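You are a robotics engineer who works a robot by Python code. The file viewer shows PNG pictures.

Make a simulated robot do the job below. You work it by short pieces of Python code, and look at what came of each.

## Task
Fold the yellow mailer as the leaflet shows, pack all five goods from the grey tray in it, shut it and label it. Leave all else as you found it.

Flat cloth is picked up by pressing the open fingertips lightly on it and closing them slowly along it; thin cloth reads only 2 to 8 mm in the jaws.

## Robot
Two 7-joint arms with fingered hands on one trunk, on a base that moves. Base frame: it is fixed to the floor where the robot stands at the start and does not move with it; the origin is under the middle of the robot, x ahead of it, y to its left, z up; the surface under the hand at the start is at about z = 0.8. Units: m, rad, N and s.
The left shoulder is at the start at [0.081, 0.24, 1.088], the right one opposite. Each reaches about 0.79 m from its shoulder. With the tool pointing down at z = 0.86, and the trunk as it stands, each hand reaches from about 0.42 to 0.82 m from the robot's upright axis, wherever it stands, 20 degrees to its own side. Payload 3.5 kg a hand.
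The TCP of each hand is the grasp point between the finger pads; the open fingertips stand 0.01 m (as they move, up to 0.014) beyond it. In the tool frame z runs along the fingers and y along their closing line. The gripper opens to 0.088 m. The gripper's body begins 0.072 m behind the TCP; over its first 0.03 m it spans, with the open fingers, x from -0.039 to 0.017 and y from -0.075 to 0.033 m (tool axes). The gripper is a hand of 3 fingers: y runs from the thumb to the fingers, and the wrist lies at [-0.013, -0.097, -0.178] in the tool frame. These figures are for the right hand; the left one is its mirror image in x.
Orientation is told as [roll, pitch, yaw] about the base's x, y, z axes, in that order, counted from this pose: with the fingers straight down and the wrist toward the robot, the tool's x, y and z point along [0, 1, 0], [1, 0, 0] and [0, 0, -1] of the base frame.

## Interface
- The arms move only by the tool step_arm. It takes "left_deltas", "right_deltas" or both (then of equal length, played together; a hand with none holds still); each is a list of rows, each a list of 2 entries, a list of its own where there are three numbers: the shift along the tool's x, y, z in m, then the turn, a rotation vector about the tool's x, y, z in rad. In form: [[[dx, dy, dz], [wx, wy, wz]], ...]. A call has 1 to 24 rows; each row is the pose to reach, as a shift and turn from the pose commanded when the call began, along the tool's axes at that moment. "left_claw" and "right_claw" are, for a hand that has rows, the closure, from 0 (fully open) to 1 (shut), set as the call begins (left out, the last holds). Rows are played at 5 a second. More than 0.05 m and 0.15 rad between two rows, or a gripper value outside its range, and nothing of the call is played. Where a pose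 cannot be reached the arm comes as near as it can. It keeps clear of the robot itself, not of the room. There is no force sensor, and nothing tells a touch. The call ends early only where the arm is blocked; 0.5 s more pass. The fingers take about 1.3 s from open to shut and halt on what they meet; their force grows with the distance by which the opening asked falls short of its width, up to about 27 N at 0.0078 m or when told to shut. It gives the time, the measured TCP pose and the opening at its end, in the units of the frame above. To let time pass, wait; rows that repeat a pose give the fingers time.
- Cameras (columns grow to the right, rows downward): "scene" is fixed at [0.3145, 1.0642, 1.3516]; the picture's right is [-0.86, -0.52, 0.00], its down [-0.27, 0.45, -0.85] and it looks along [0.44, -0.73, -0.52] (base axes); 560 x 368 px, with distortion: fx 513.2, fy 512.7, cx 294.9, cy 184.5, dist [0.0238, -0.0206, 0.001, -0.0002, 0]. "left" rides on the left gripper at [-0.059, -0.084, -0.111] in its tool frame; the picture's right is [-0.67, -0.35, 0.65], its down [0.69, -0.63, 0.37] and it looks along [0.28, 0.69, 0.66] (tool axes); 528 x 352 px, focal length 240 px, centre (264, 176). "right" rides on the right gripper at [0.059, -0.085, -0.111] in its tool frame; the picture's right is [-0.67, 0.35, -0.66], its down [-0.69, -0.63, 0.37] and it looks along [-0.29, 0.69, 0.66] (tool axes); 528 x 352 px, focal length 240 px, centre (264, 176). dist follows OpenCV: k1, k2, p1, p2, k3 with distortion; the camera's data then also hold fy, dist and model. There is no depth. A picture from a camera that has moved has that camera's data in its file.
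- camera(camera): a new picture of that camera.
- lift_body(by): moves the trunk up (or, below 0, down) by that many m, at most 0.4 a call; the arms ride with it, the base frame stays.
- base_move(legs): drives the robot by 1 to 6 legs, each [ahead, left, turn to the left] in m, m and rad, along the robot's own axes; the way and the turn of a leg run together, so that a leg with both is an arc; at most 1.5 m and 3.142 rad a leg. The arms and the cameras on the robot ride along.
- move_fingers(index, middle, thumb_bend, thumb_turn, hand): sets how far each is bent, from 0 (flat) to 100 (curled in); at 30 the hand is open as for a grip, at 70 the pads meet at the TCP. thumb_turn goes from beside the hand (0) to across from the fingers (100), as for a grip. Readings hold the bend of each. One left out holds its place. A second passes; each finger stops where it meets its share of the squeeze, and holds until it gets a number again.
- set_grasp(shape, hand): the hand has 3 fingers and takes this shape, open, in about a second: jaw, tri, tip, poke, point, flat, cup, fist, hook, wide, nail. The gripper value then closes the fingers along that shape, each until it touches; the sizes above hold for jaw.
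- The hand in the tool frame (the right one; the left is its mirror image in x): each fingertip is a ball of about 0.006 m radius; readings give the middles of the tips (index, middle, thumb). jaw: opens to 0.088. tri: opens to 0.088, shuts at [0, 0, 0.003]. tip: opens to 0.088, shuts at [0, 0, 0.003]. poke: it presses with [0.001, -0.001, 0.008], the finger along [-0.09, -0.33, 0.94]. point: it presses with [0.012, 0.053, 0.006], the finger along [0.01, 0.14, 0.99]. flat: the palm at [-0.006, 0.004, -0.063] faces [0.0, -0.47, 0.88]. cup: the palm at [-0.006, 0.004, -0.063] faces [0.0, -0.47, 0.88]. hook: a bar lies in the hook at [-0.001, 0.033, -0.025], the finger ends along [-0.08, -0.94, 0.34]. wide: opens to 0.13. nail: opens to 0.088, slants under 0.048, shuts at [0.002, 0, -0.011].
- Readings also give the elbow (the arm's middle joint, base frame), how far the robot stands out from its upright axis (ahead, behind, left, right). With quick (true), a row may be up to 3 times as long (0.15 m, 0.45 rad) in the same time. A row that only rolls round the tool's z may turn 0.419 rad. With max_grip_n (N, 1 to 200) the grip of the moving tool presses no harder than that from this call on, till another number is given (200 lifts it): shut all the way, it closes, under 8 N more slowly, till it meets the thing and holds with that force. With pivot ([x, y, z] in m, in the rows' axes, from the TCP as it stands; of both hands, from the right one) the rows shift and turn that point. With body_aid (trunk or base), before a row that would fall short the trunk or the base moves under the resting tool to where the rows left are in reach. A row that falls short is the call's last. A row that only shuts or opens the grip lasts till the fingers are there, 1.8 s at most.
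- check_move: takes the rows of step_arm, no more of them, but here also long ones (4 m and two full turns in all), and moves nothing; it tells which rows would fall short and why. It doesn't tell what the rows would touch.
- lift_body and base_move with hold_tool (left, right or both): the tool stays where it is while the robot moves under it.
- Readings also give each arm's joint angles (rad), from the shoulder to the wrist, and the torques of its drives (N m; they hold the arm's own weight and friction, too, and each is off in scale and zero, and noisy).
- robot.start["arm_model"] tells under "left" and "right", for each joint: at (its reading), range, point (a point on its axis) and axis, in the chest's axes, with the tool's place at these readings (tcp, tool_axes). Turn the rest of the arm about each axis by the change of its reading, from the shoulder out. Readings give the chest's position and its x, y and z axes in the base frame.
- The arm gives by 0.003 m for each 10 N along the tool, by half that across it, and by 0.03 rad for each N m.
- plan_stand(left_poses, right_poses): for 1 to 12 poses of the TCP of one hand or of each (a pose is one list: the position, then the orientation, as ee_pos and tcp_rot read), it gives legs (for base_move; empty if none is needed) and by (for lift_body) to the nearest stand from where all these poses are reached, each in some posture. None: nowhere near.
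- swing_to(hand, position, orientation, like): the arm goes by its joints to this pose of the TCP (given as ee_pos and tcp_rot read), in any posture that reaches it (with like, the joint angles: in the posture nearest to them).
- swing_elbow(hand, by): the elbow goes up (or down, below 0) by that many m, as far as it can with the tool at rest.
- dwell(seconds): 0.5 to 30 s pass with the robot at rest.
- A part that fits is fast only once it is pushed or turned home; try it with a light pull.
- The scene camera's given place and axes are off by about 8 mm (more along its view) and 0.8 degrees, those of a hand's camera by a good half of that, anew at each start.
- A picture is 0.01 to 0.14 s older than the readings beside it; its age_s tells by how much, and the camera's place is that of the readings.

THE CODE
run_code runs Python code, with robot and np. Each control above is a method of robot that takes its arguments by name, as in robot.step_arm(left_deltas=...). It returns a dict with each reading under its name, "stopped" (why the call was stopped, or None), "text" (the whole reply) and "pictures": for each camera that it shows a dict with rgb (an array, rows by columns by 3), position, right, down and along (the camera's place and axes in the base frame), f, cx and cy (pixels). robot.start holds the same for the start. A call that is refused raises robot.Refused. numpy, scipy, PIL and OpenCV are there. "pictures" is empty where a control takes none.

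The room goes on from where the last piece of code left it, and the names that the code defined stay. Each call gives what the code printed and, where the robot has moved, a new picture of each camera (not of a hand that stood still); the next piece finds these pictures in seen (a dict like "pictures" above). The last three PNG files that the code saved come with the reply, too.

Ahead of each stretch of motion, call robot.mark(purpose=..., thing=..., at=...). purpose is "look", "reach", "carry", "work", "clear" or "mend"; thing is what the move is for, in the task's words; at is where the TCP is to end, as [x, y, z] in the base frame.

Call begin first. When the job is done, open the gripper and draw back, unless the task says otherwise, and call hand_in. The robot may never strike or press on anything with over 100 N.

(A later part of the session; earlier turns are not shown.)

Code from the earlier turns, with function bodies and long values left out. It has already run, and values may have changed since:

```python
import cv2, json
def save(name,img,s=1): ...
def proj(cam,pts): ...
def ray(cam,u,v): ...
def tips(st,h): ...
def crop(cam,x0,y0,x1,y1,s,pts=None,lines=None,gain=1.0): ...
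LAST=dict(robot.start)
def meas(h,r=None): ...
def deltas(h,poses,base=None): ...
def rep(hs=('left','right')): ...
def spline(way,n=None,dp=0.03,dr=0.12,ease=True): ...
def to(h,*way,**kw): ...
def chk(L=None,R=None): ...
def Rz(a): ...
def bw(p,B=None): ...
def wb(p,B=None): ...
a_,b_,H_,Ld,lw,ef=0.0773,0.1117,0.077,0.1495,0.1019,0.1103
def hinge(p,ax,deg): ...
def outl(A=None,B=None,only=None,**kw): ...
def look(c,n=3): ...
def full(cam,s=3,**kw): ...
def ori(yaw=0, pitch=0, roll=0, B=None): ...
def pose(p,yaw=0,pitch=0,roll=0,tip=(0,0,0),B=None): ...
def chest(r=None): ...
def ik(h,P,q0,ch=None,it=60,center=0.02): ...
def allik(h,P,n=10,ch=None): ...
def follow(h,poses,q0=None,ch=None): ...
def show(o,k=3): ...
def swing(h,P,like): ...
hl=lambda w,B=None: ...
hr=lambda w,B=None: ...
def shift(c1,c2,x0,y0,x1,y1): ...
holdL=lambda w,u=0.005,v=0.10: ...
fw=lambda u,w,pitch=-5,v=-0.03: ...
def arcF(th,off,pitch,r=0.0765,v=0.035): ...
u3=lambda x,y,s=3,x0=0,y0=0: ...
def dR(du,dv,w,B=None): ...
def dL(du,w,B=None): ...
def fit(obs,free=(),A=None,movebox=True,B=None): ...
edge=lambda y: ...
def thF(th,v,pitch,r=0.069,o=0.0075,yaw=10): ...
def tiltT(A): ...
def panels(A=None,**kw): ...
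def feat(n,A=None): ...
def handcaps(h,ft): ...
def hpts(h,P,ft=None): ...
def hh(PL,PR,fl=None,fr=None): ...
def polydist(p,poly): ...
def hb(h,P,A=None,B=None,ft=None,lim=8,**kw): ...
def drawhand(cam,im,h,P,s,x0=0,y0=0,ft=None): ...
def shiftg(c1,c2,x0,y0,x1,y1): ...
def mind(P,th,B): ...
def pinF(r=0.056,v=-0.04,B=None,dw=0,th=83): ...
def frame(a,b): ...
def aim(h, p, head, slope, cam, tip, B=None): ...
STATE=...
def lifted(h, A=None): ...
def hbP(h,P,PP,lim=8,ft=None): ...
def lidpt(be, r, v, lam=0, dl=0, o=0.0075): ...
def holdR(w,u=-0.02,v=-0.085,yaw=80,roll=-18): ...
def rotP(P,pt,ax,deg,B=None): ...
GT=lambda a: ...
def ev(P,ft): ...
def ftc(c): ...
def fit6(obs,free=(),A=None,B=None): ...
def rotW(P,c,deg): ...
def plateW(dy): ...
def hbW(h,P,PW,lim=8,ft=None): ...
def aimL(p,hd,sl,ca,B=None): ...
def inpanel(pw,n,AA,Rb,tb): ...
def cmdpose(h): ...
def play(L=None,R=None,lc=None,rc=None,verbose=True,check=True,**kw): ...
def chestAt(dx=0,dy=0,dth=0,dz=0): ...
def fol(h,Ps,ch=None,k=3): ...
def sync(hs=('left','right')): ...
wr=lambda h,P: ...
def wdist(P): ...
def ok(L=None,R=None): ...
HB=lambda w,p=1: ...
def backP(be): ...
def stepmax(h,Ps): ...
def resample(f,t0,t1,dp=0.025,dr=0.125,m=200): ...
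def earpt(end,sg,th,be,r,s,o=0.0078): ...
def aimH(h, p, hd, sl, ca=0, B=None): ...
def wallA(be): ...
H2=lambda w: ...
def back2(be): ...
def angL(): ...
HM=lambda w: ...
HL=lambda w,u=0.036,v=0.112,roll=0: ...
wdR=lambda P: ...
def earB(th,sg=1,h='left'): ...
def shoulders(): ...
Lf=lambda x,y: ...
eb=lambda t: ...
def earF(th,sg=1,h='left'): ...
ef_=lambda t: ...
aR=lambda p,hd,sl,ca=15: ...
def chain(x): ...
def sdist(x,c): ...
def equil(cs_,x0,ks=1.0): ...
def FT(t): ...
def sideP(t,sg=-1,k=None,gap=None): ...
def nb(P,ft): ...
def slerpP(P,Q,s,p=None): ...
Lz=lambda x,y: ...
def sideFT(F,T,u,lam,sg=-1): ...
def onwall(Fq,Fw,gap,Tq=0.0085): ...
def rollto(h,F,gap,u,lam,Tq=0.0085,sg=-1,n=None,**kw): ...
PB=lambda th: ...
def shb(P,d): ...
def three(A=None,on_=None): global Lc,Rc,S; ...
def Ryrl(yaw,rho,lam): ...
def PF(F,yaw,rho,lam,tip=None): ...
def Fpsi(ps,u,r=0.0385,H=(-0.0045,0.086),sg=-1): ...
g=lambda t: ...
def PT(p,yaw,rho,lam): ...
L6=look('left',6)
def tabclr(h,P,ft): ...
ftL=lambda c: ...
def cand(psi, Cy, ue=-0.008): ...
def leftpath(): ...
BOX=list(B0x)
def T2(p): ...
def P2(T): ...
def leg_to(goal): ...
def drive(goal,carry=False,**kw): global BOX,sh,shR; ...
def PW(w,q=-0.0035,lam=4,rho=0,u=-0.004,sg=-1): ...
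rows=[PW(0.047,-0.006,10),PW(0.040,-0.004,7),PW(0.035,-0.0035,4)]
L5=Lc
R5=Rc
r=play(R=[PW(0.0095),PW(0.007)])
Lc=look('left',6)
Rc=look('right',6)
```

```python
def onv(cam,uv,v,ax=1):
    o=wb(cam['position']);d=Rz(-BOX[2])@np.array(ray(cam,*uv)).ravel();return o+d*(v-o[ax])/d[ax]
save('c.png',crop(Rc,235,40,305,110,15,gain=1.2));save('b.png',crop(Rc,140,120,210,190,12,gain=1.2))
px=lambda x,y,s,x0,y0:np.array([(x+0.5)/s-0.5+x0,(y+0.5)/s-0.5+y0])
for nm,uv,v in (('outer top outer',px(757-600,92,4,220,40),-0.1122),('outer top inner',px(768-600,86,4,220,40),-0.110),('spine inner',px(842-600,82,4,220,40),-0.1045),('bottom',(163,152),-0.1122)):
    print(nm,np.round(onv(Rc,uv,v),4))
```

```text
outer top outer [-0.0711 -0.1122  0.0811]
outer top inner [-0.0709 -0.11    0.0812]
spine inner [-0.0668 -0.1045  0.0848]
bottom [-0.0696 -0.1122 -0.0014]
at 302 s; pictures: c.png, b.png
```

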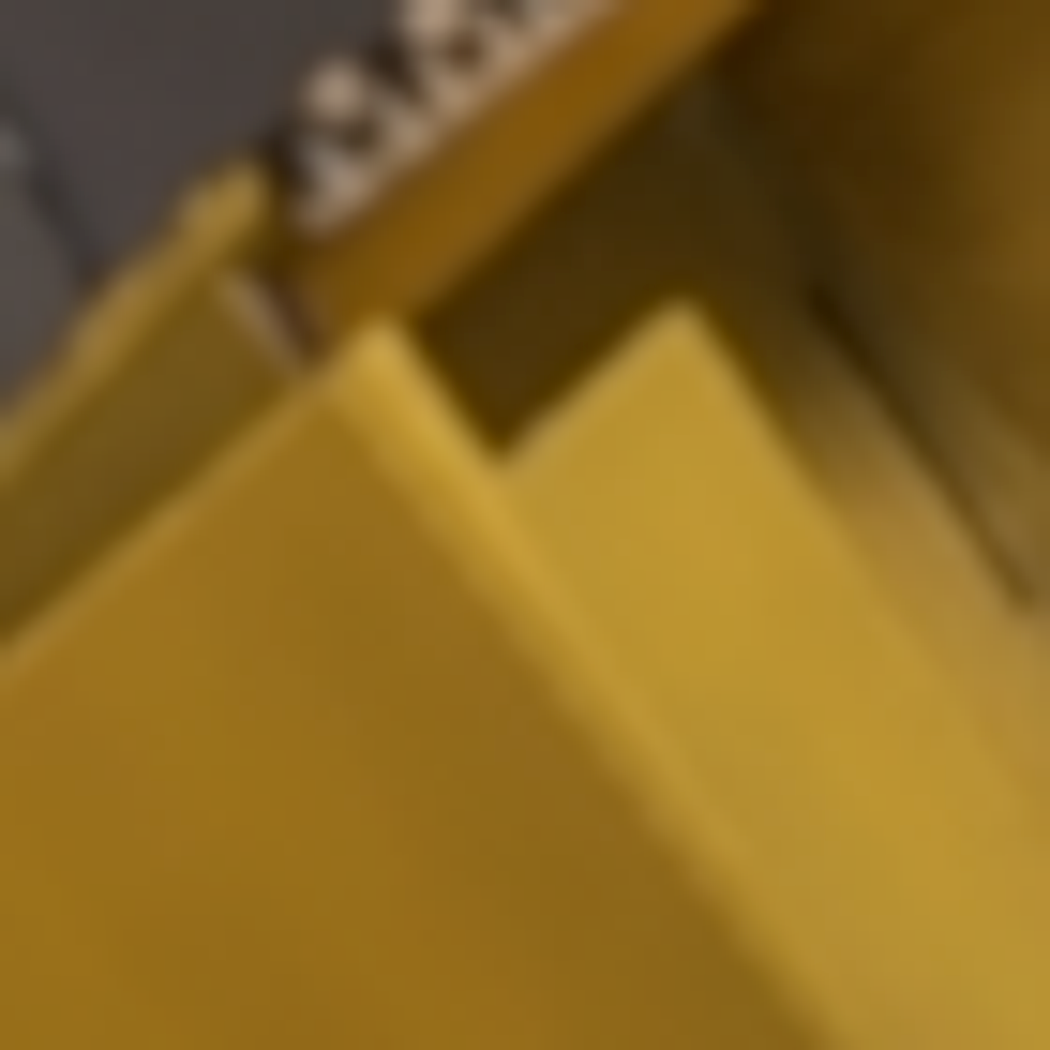

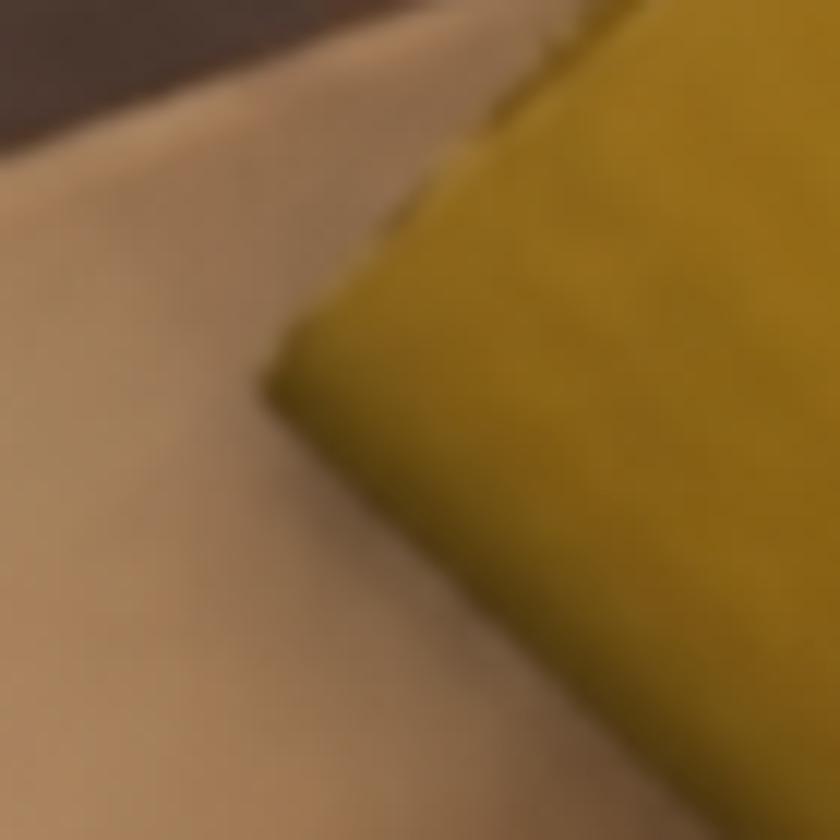

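```python
L5=Lc
play(R=[PW(0.013)],rc=0.7)
play(R=[PW(0.022,lam=10),PW(0.030,lam=17),PW(0.034,lam=23,u=0.004)]);print(np.round(wb(tips(LAST,'right')),4));rep(['left'])
Lc=look('left',6);Rc=look('right',6)
save('b.png',np.hstack([crop(L5,170,20,290,160,5,gain=1.8),crop(Lc,170,20,290,160,5,gain=1.8)]));save('c.png',full(Rc,2.4,gain=1.2))
```

```text
right p [0.5082 0.1019 0.8155] err mm [2.5 0.5 2.5] rot [-0.001 -0.001 -0.001] gap 0.0187 bend [66.0, 65.0, 63.0, 100.0] tq [6.69, 2.81, 3.54, 3.75, -0.02, 0.22, -0.15]
  right p [0.5151 0.104  0.8332] err mm [ 2.  -0.3 -0.8] rot [ 0.002  0.    -0.004] gap 0.0227 bend [62.0, 61.0, 60.0, 100.0] tq [7.18, 1.24, 4.22, 5.18, 0.18, 0.59, -0.15]
[[ 0.0025 -0.0932  0.028 ]
 [ 0.015  -0.0924  0.0339]
 [ 0.0059 -0.1248  0.0306]]
  left p [0.4673 0.3151 0.8512] err mm [ 2.5 -0.9  1.8] rot [0.001 0.003 0.001] gap 0.0002 bend [71.0, 71.0, 67.0, 100.0] tq [11.57, 4.61, 4.54, 2.85, 0.53, 0.45, 0.07]
at 304 s; pictures: scene, right, b.png, c.png
```

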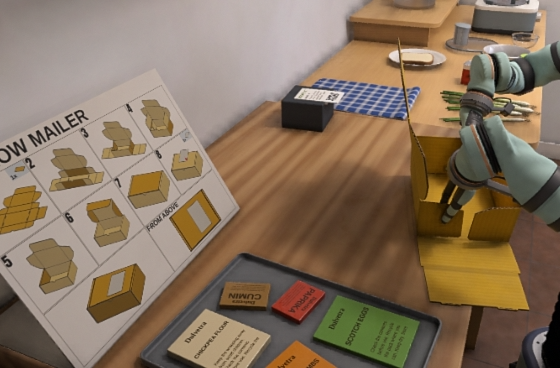

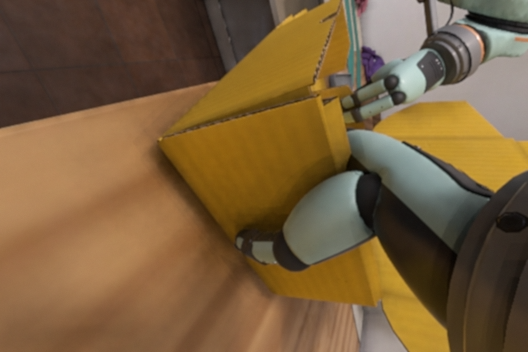

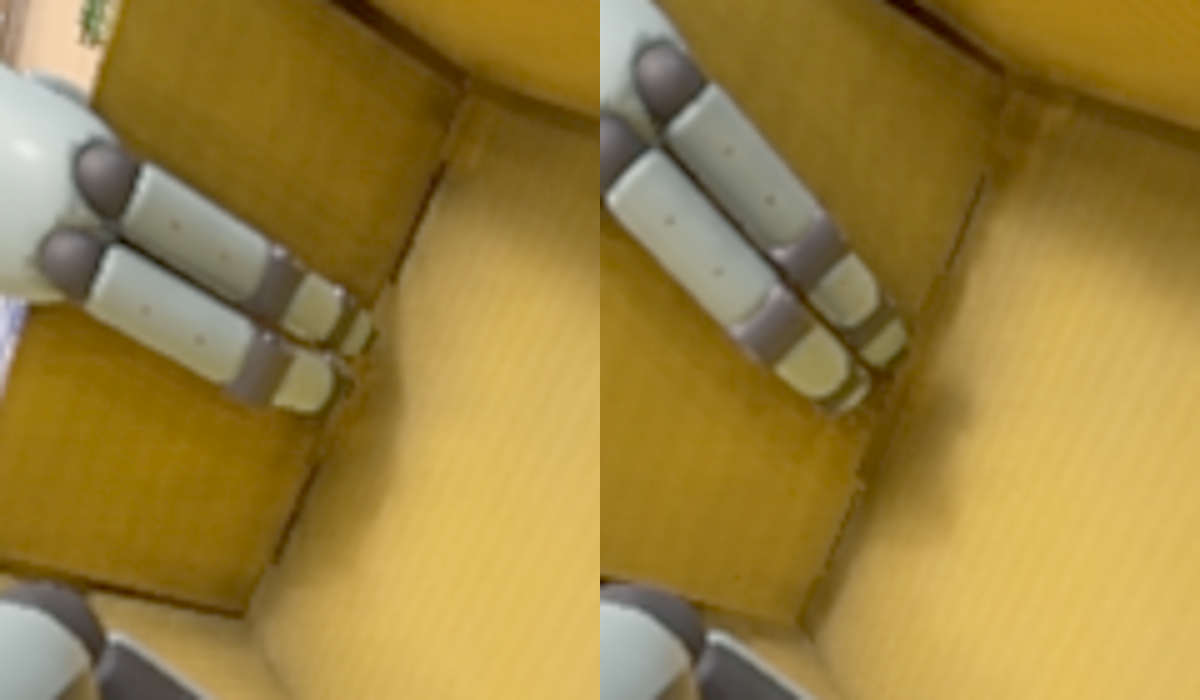

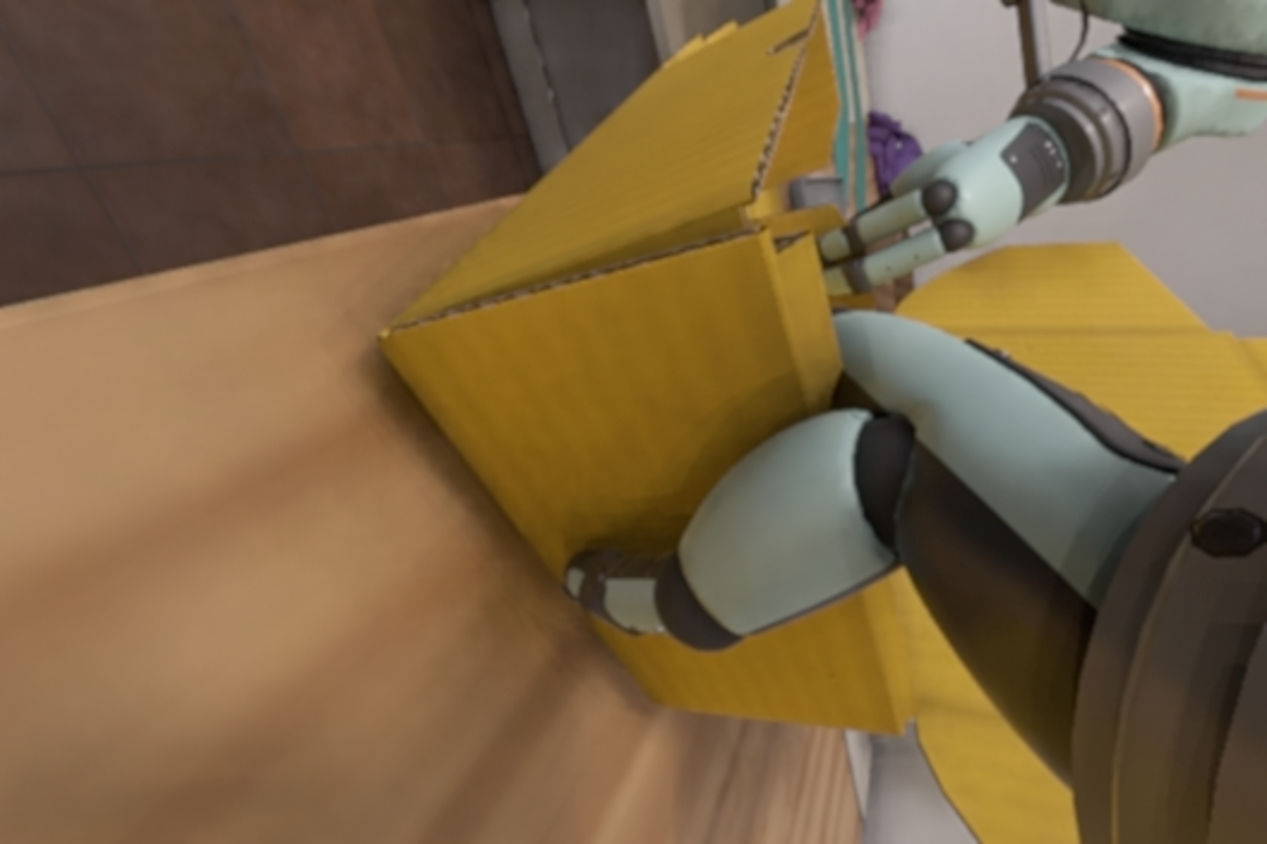

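```python
PWl=lambda w:PW(w,lam=23,u=0.004)
play(R=[PWl(0.026),PWl(0.023)],rc=1.0,max_grip_n=14);
play(R=[PWl(0.023)]*3);print(np.round(wb(tips(LAST,'right')),4));L5=look('left',6);R5=look('right',6)
r=play(R=[PWl(0.019),PWl(0.015),PWl(0.012)]);print(np.round(wb(tips(LAST,'right')),4));rep(['left'])
print([l for l in r['text'].split('\n') if not l.startswith(('left','right'))][:3])
Lc=look('left',6);Rc=look('right',6)
save('b.png',np.hstack([crop(L5,170,20,290,160,5,gain=1.8),crop(Lc,170,20,290,160,5,gain=1.8)]));save('c.png',np.hstack([crop(R5,280,60,380,190,6,gain=1.2),crop(Rc,280,60,380,190,6,gain=1.2)]))
```

```text
right p [0.5154 0.1018 0.8232] err mm [ 2.3 -2.5  0.2] rot [-0.001  0.001 -0.004] gap 0.0181 bend [66.0, 65.0, 63.0, 100.0] tq [8.02, 1.2, 3.96, 5.65, 0.33, 0.66, -0.1]
  right p [0.5155 0.1018 0.8232] err mm [ 2.4 -2.5  0.2] rot [-0.002  0.001 -0.006] gap 0.0149 bend [67.0, 66.0, 64.0, 100.0] tq [7.46, 1.41, 4.27, 5.69, 0.33, 0.78, -0.15]
[[ 0.0014 -0.0998  0.0198]
 [ 0.0133 -0.0992  0.0245]
 [ 0.0062 -0.1224  0.0212]]
  right p [0.515  0.1025 0.8181] err mm [ 1.9 -1.8  6.1] rot [-0.005  0.006 -0.01 ] gap 0.0149 bend [70.0, 68.0, 64.0, 100.0] tq [2.01, 1.16, -1.67, 0.58, 0.59, -0.14, -0.21]
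[[ 0.0024 -0.1015  0.014 ]
 [ 0.0137 -0.0995  0.0191]
 [ 0.0062 -0.121   0.0172]]
  left p [0.4675 0.3151 0.8521] err mm [ 2.7 -0.9  2.7] rot [0.001 0.001 0.001] gap 0.0002 bend [71.0, 71.0, 67.0, 100.0] tq [12.25, 4.53, 4.3, 2.85, 0.67, 0.41, 0.13]
['time_s: 307.1', 'trunk travel left (down, up): [-0.176, 0.279]', 'robot x, y, heading: [0.038, -0.0773, 0.442]']
at 307 s; pictures: scene, right, b.png, c.png
```

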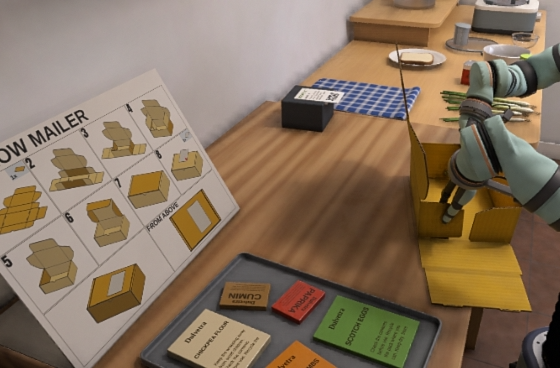

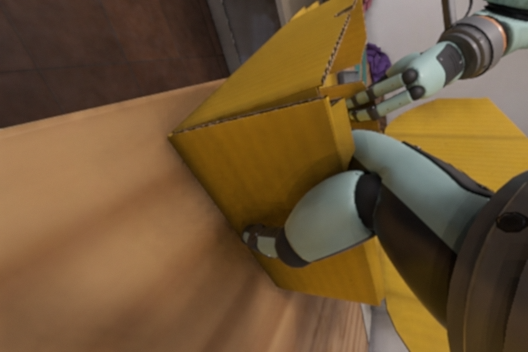

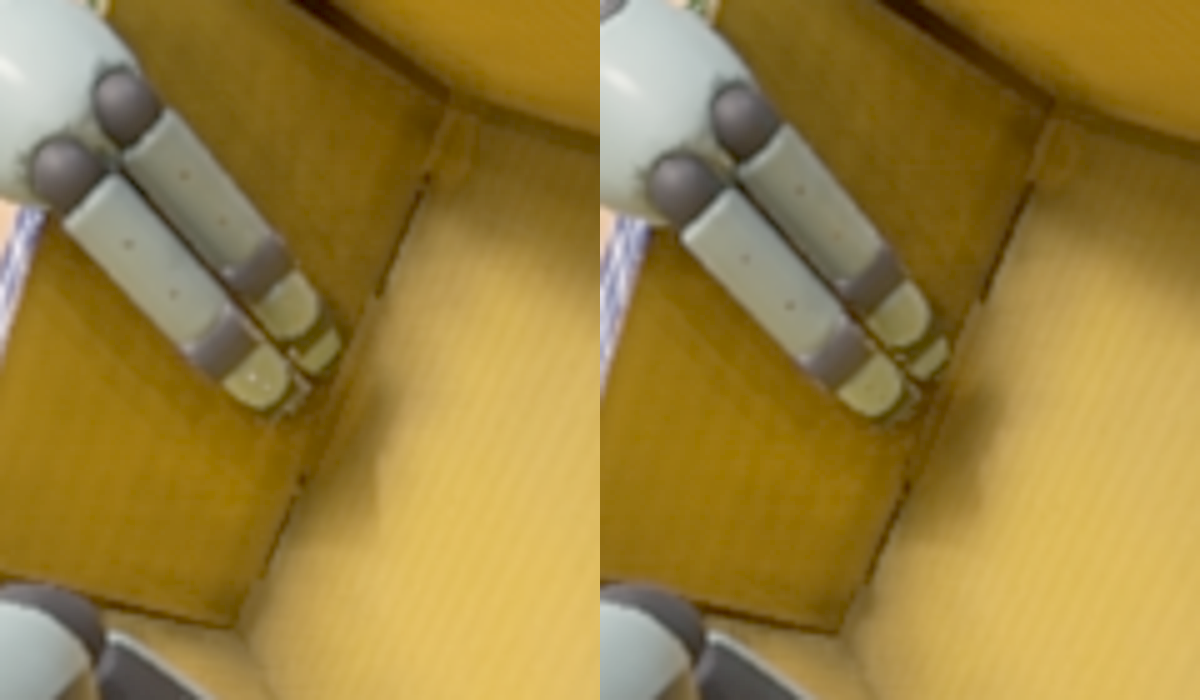

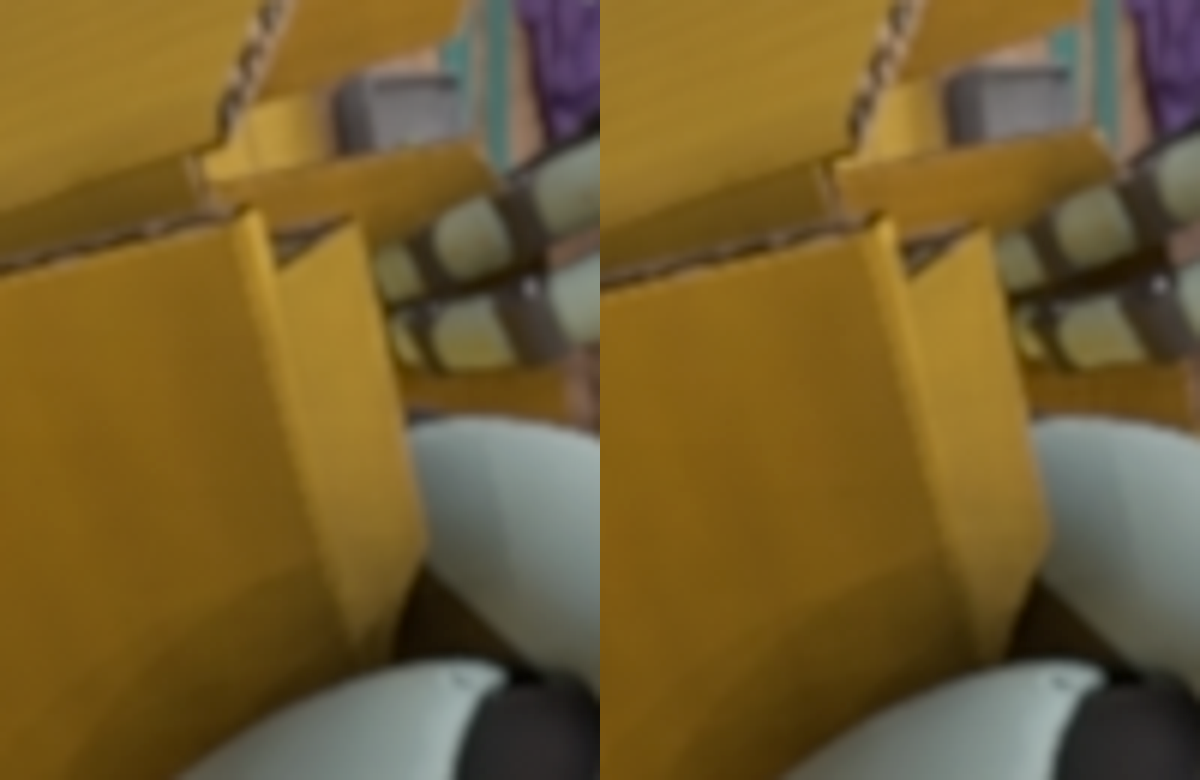

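```python
L5=Lc;R5=Rc
r=play(R=[PWl(0.0095),PWl(0.007)]);print(np.round(wb(tips(LAST,'right')),4));rep(['left'])
print([l for l in r['text'].split('\n') if not l.startswith(('left','right'))][:3])
Lc=look('left',6);Rc=look('right',6)
save('b.png',np.hstack([crop(L5,170,20,290,160,5,gain=1.8),crop(Lc,170,20,290,160,5,gain=1.8)]));save('c.png',np.hstack([crop(R5,280,60,380,190,6,gain=1.2),crop(Rc,280,60,380,190,6,gain=1.2)]))
for nm,uv,v in (('outer top',px(888-600,222,6,280,60),-0.113),('spine inner',px(988-600,228,6,280,60),-0.106)):
    print(nm,np.round(onv(R5,uv,v),4))
```

```text
right p [0.5137 0.1034 0.817 ] err mm [ 0.6 -0.9 10. ] rot [-0.016  0.007 -0.007] gap 0.0138 bend [71.0, 70.0, 64.0, 100.0] tq [-1.09, 1.4, -4.89, -2.15, 0.61, -0.62, -0.3]
[[-0.001  -0.1027  0.0139]
 [ 0.0126 -0.1006  0.0191]
 [ 0.0065 -0.12    0.0174]]
  left p [0.4672 0.3147 0.8523] err mm [ 2.4 -1.3  2.9] rot [0.001 0.001 0.001] gap 0.0002 bend [71.0, 71.0, 67.0, 100.0] tq [11.61, 4.34, 4.18, 2.8, 0.67, 0.35, 0.12]
['time_s: 307.9', 'trunk travel left (down, up): [-0.176, 0.279]', 'robot x, y, heading: [0.038, -0.0773, 0.442]']
outer top [-0.0636 -0.113   0.0814]
spine inner [-0.0591 -0.106   0.0854]
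at 308 s; pictures: scene, b.png, c.png
```

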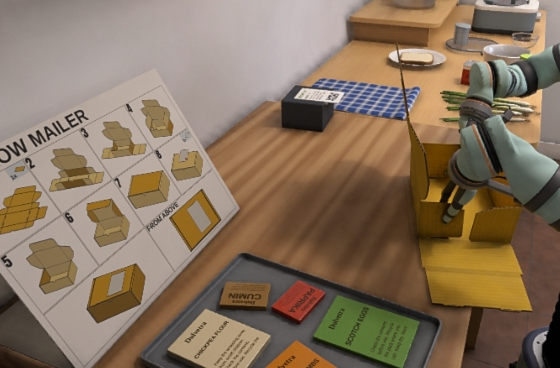

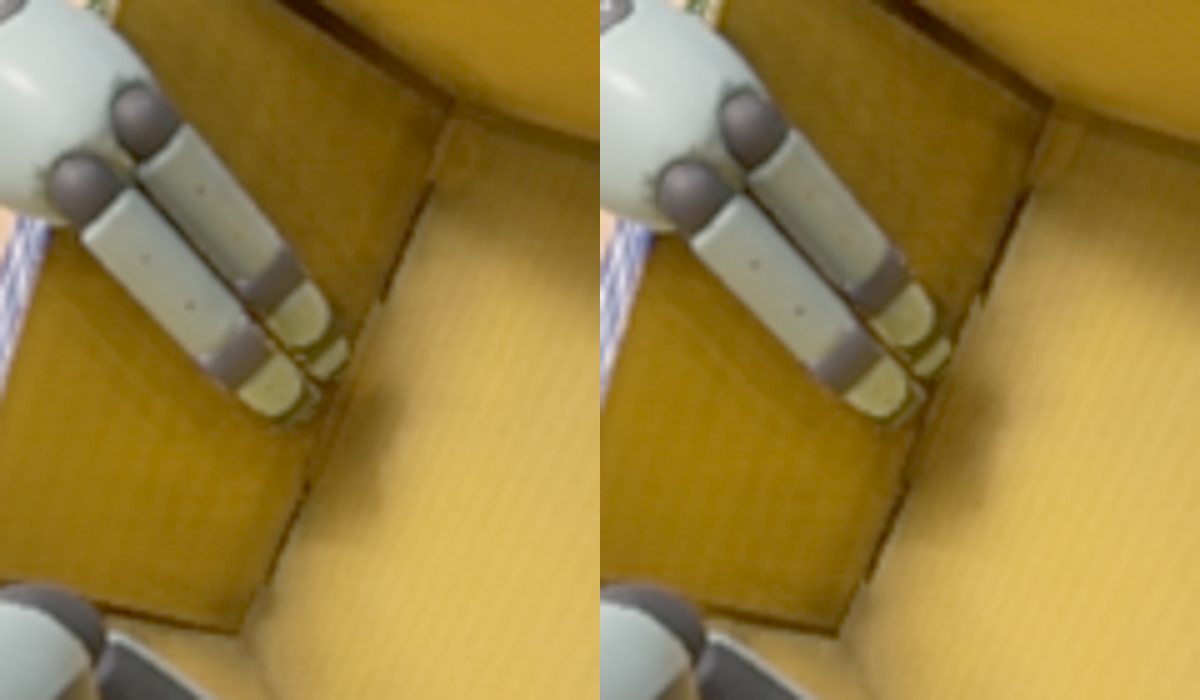

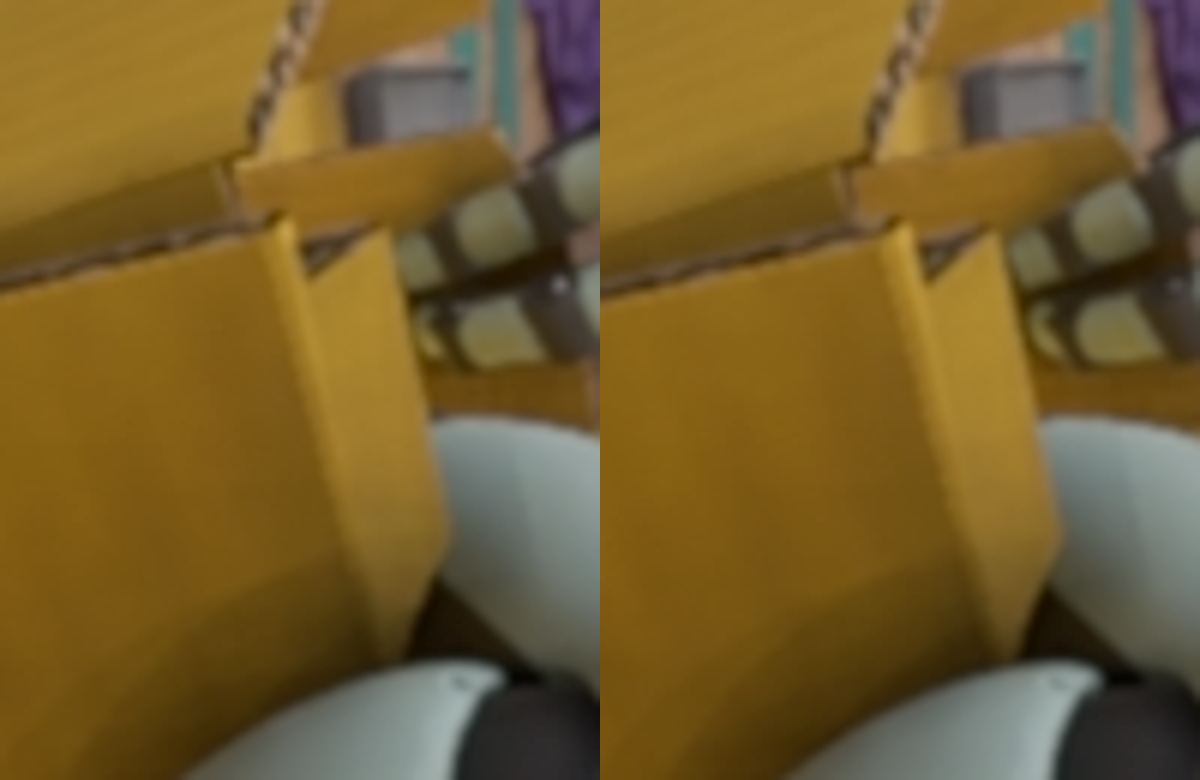

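```python
def rect(cam,O,ex,ey,nx,ny,gain=1.0):
    # rectify a plane given in box coordinates
    X,Y=np.meshgrid(np.linspace(0,1,nx),np.linspace(0,1,ny));P=np.array(O)+X[...,None]*np.array(ex)+Y[...,None]*np.array(ey)
    q=proj(cam,bw(P.reshape(-1,3))).reshape(ny,nx,2).astype(np.float32)
    im=cv2.remap(np.ascontiguousarray(cam['rgb']),q[...,0],q[...,1],cv2.INTER_CUBIC)
    return (255*(im/255.)**(1/gain)).astype(np.uint8)
Lc=look('left',10)
im=rect(Lc,(0.11,-0.106,0.025),(-0.2,0,0),(0,0,-0.04),1400,280,1.8)
im2=rect(L6,(0.11,-0.106,0.025),(-0.2,0,0),(0,0,-0.04),1400,280,1.8)
save('b.png',im);save('a.png',crop(Lc,205,25,275,155,9,gain=1.8))
save('c.png',crop(look('right',10),310,80,370,130,16,gain=1.3))
```

```text
at 308 s; pictures: b.png, a.png, c.png
```

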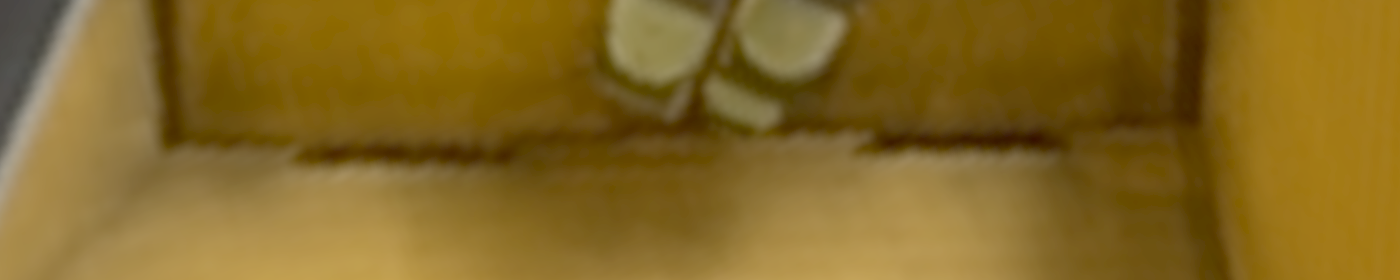

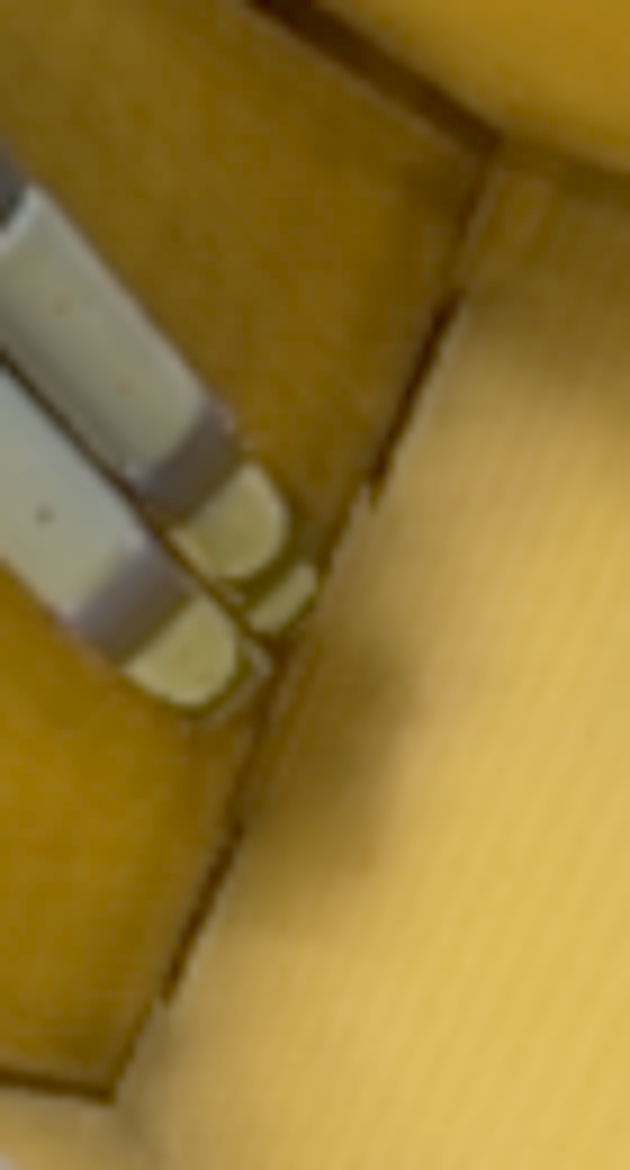

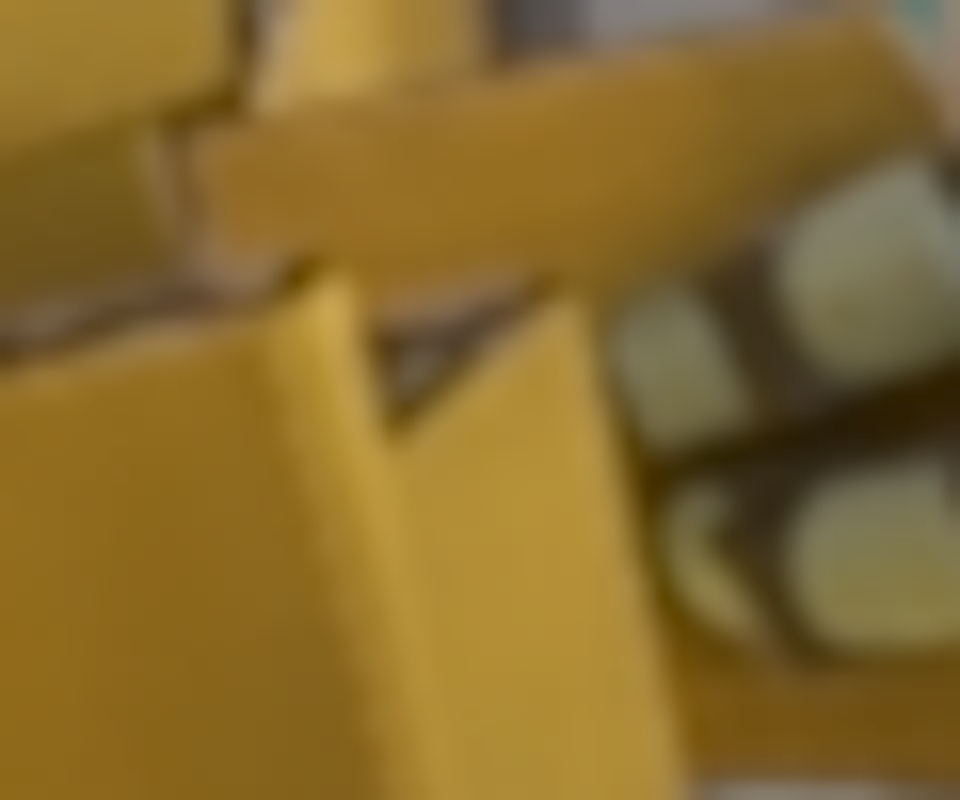

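```python
L5=Lc;R5=Rc
robot.mark(purpose='clear',thing='right wall of the yellow mailer',at=[float(x) for x in PWl(0.03)[0]])
play(R=[PWl(0.011),PWl(0.013)],rc=0.55);print(np.round(wb(tips(LAST,'right')),4));La=look('left',6)
play(R=[PWl(0.018),PWl(0.026)]);print(np.round(wb(tips(LAST,'right')),4));rep(['left'])
Lc=look('left',6);Rc=look('right',6)
save('b.png',np.vstack([rect(c,(0.11,-0.106,0.025),(-0.2,0,0),(0,0,-0.04),1400,280,1.8) for c in (L5,La,Lc)]));save('c.png',np.hstack([crop(R5,280,60,380,190,6,gain=1.2),crop(Rc,280,60,380,190,6,gain=1.2)]));save('a.png',crop(Lc,130,0,330,170,6,gain=1.6))
```

```text
right p [0.5136 0.1063 0.8175] err mm [0.5 2.  4.5] rot [-0.005  0.004 -0.003] gap 0.0219 bend [67.0, 66.0, 60.0, 100.0] tq [3.29, 2.85, 1.09, 1.7, -0.12, -0.35, -0.25]
[[ 0.0008 -0.0933  0.0148]
 [ 0.014  -0.0937  0.0191]
 [ 0.0074 -0.1208  0.0169]]
  right p [0.5155 0.1038 0.8257] err mm [ 2.4 -0.5 -0.3] rot [0.003 0.001 0.   ] gap 0.0395 bend [52.0, 52.0, 53.0, 100.0] tq [7.12, 2.41, 4.01, 4.67, 0.14, 0.34, -0.09]
[[ 0.0014 -0.0837  0.0196]
 [ 0.0152 -0.0832  0.0266]
 [ 0.0075 -0.1373  0.0227]]
  left p [0.4671 0.315  0.8513] err mm [ 2.3 -1.   1.9] rot [ 0.001  0.001 -0.   ] gap 0.0002 bend [71.0, 71.0, 67.0, 100.0] tq [11.63, 4.99, 5.06, 2.72, 0.42, 0.33, 0.09]
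at 310 s; pictures: scene, right, b.png, c.png, a.png
```

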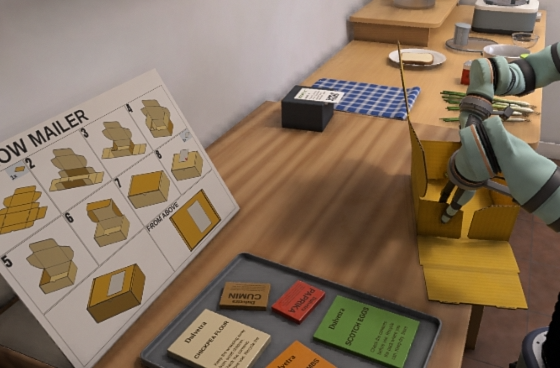

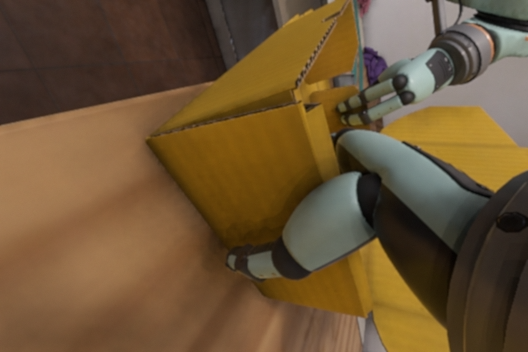

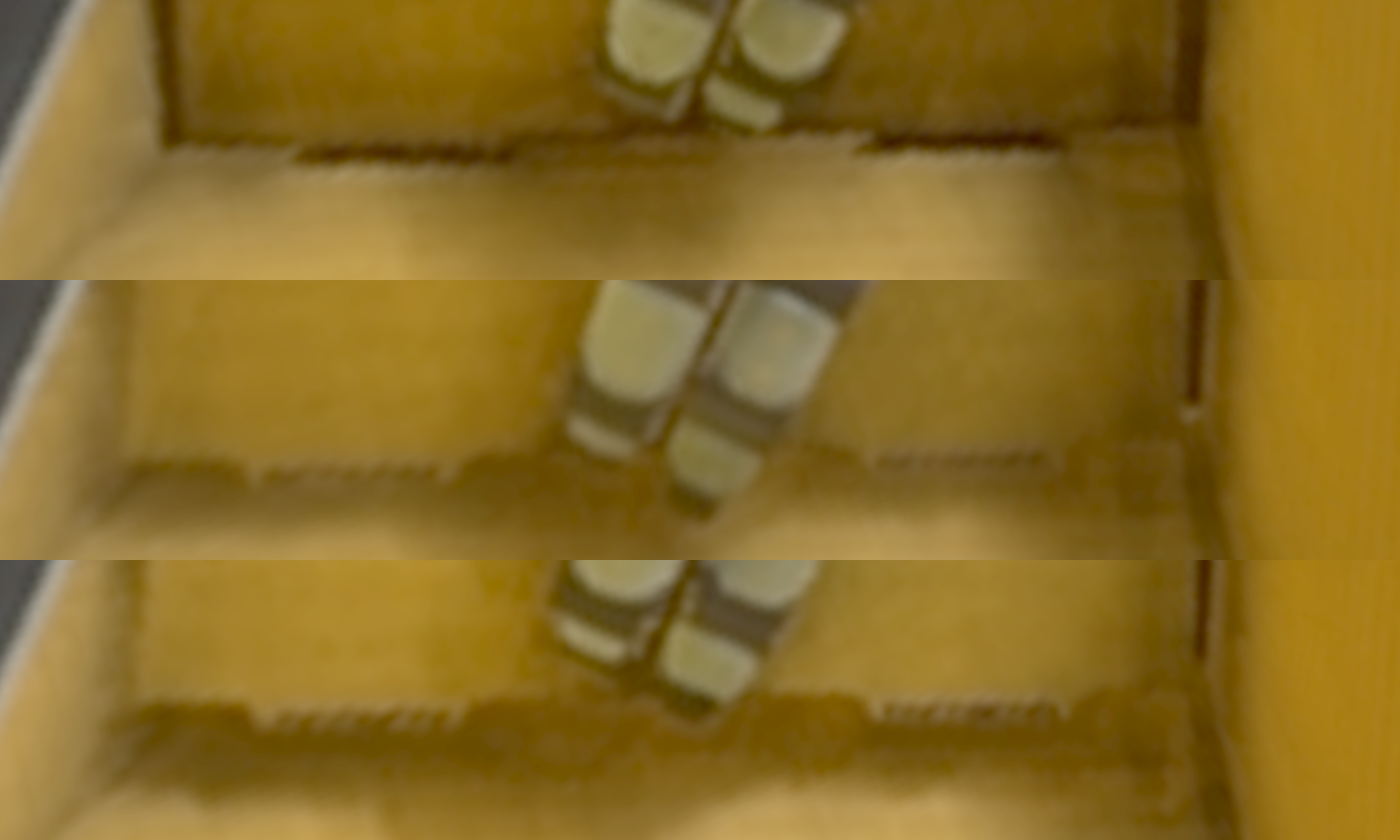

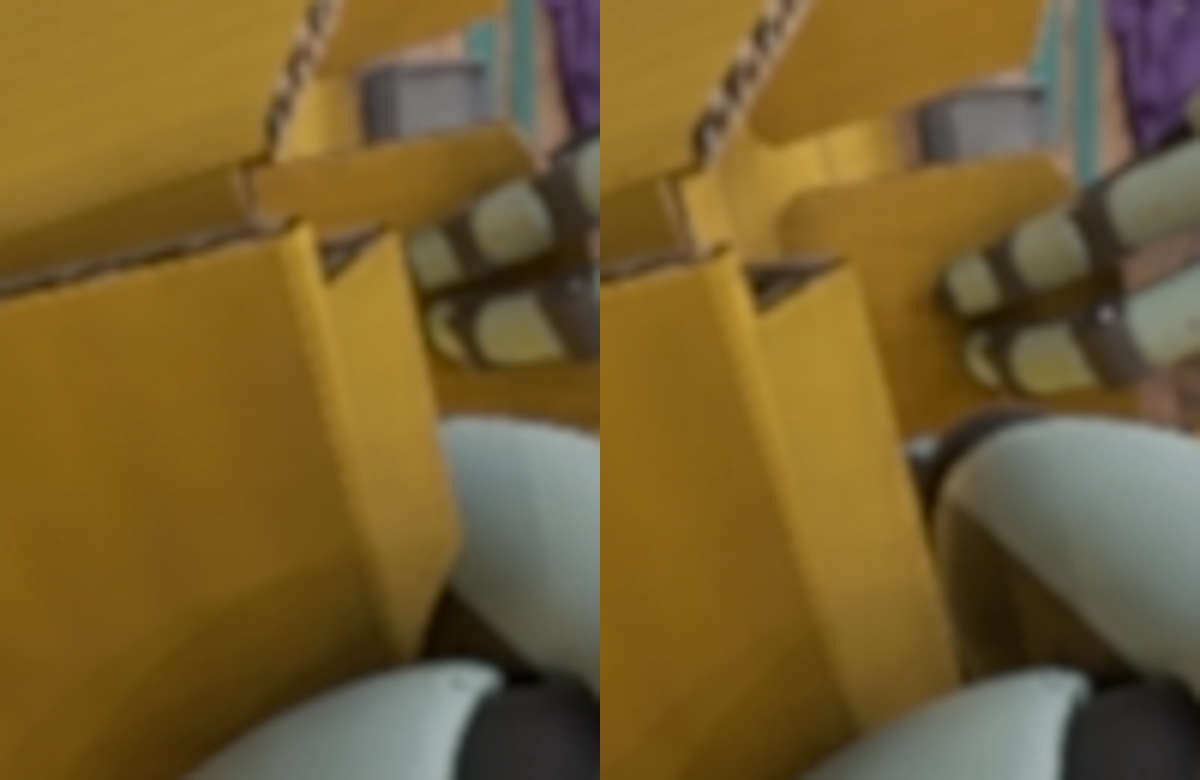

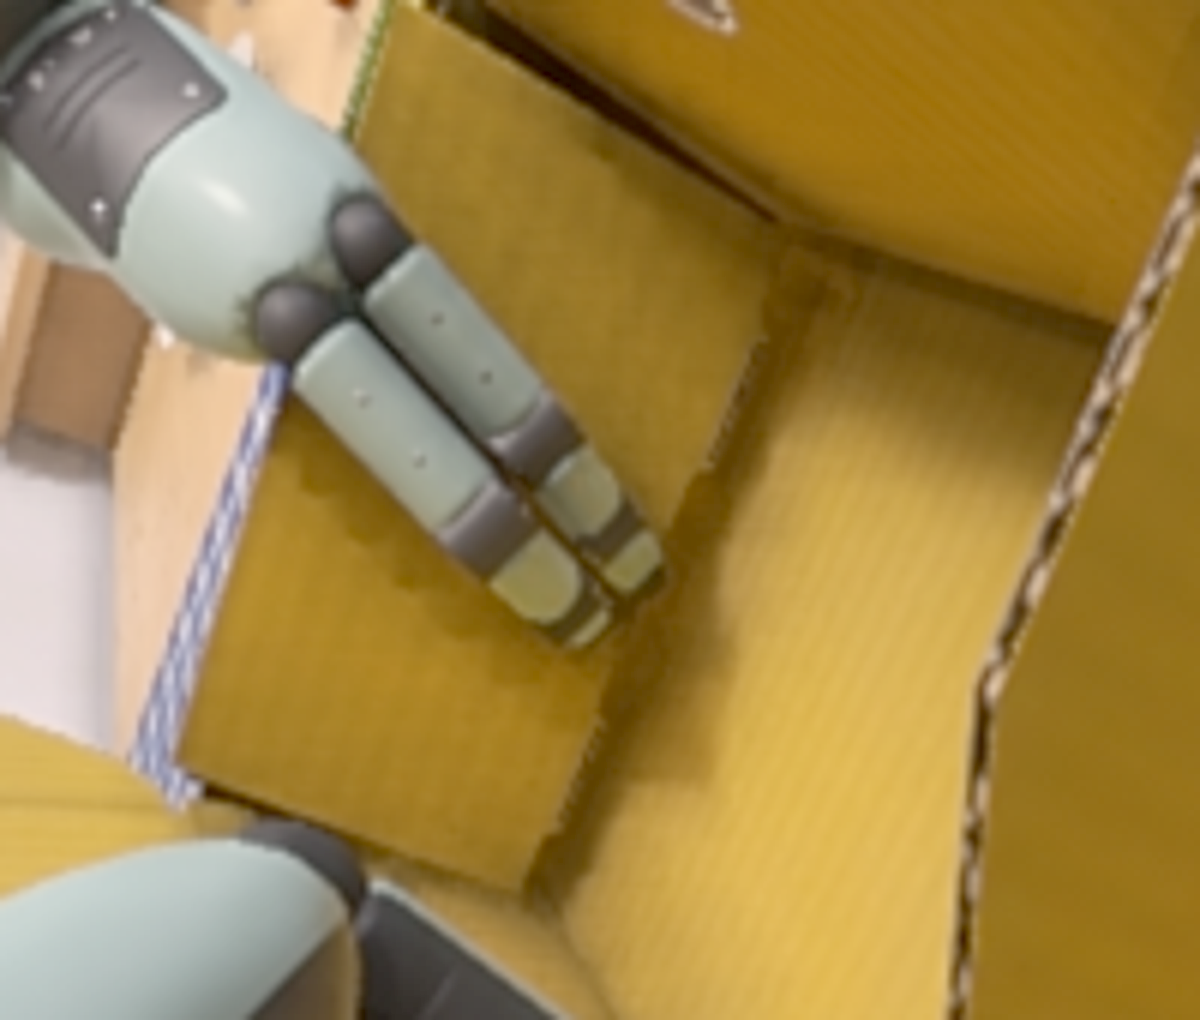

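```python
robot.mark(purpose='mend',thing='tabs of the right inner wall',at=[float(x) for x in PWl(0.016)[0]])
play(R=[PWl(0.020),PWl(0.014),PWl(0.009),PWl(0.006)],rc=0.68,max_grip_n=14);print(np.round(wb(tips(LAST,'right')),4));rep(['left'])
La=look('left',8);Ra=look('right',6)
save('b.png',np.vstack([rect(c,(0.11,-0.106,0.025),(-0.2,0,0),(0,0,-0.04),1400,280,1.8) for c in (L5,La)]));save('c.png',np.hstack([crop(R5,280,60,380,190,6,gain=1.2),crop(Ra,280,60,380,190,6,gain=1.2)]))
```

```text
right p [0.5124 0.1028 0.815 ] err mm [-0.7 -1.5  9. ] rot [-0.01   0.012 -0.001] gap 0.027 bend [64.0, 60.0, 57.0, 100.0] tq [0.2, 1.43, -3.7, -1.07, 0.4, -0.54, -0.24]
[[ 0.0006 -0.0943  0.0114]
 [ 0.0121 -0.0918  0.0151]
 [ 0.0038 -0.1265  0.0136]]
  left p [0.4669 0.3146 0.8506] err mm [ 2.1 -1.4  1.2] rot [0.001 0.001 0.001] gap 0.0002 bend [71.0, 71.0, 67.0, 100.0] tq [12.63, 4.98, 4.81, 2.8, 0.47, 0.35, 0.11]
at 312 s; pictures: scene, right, b.png, c.png
```

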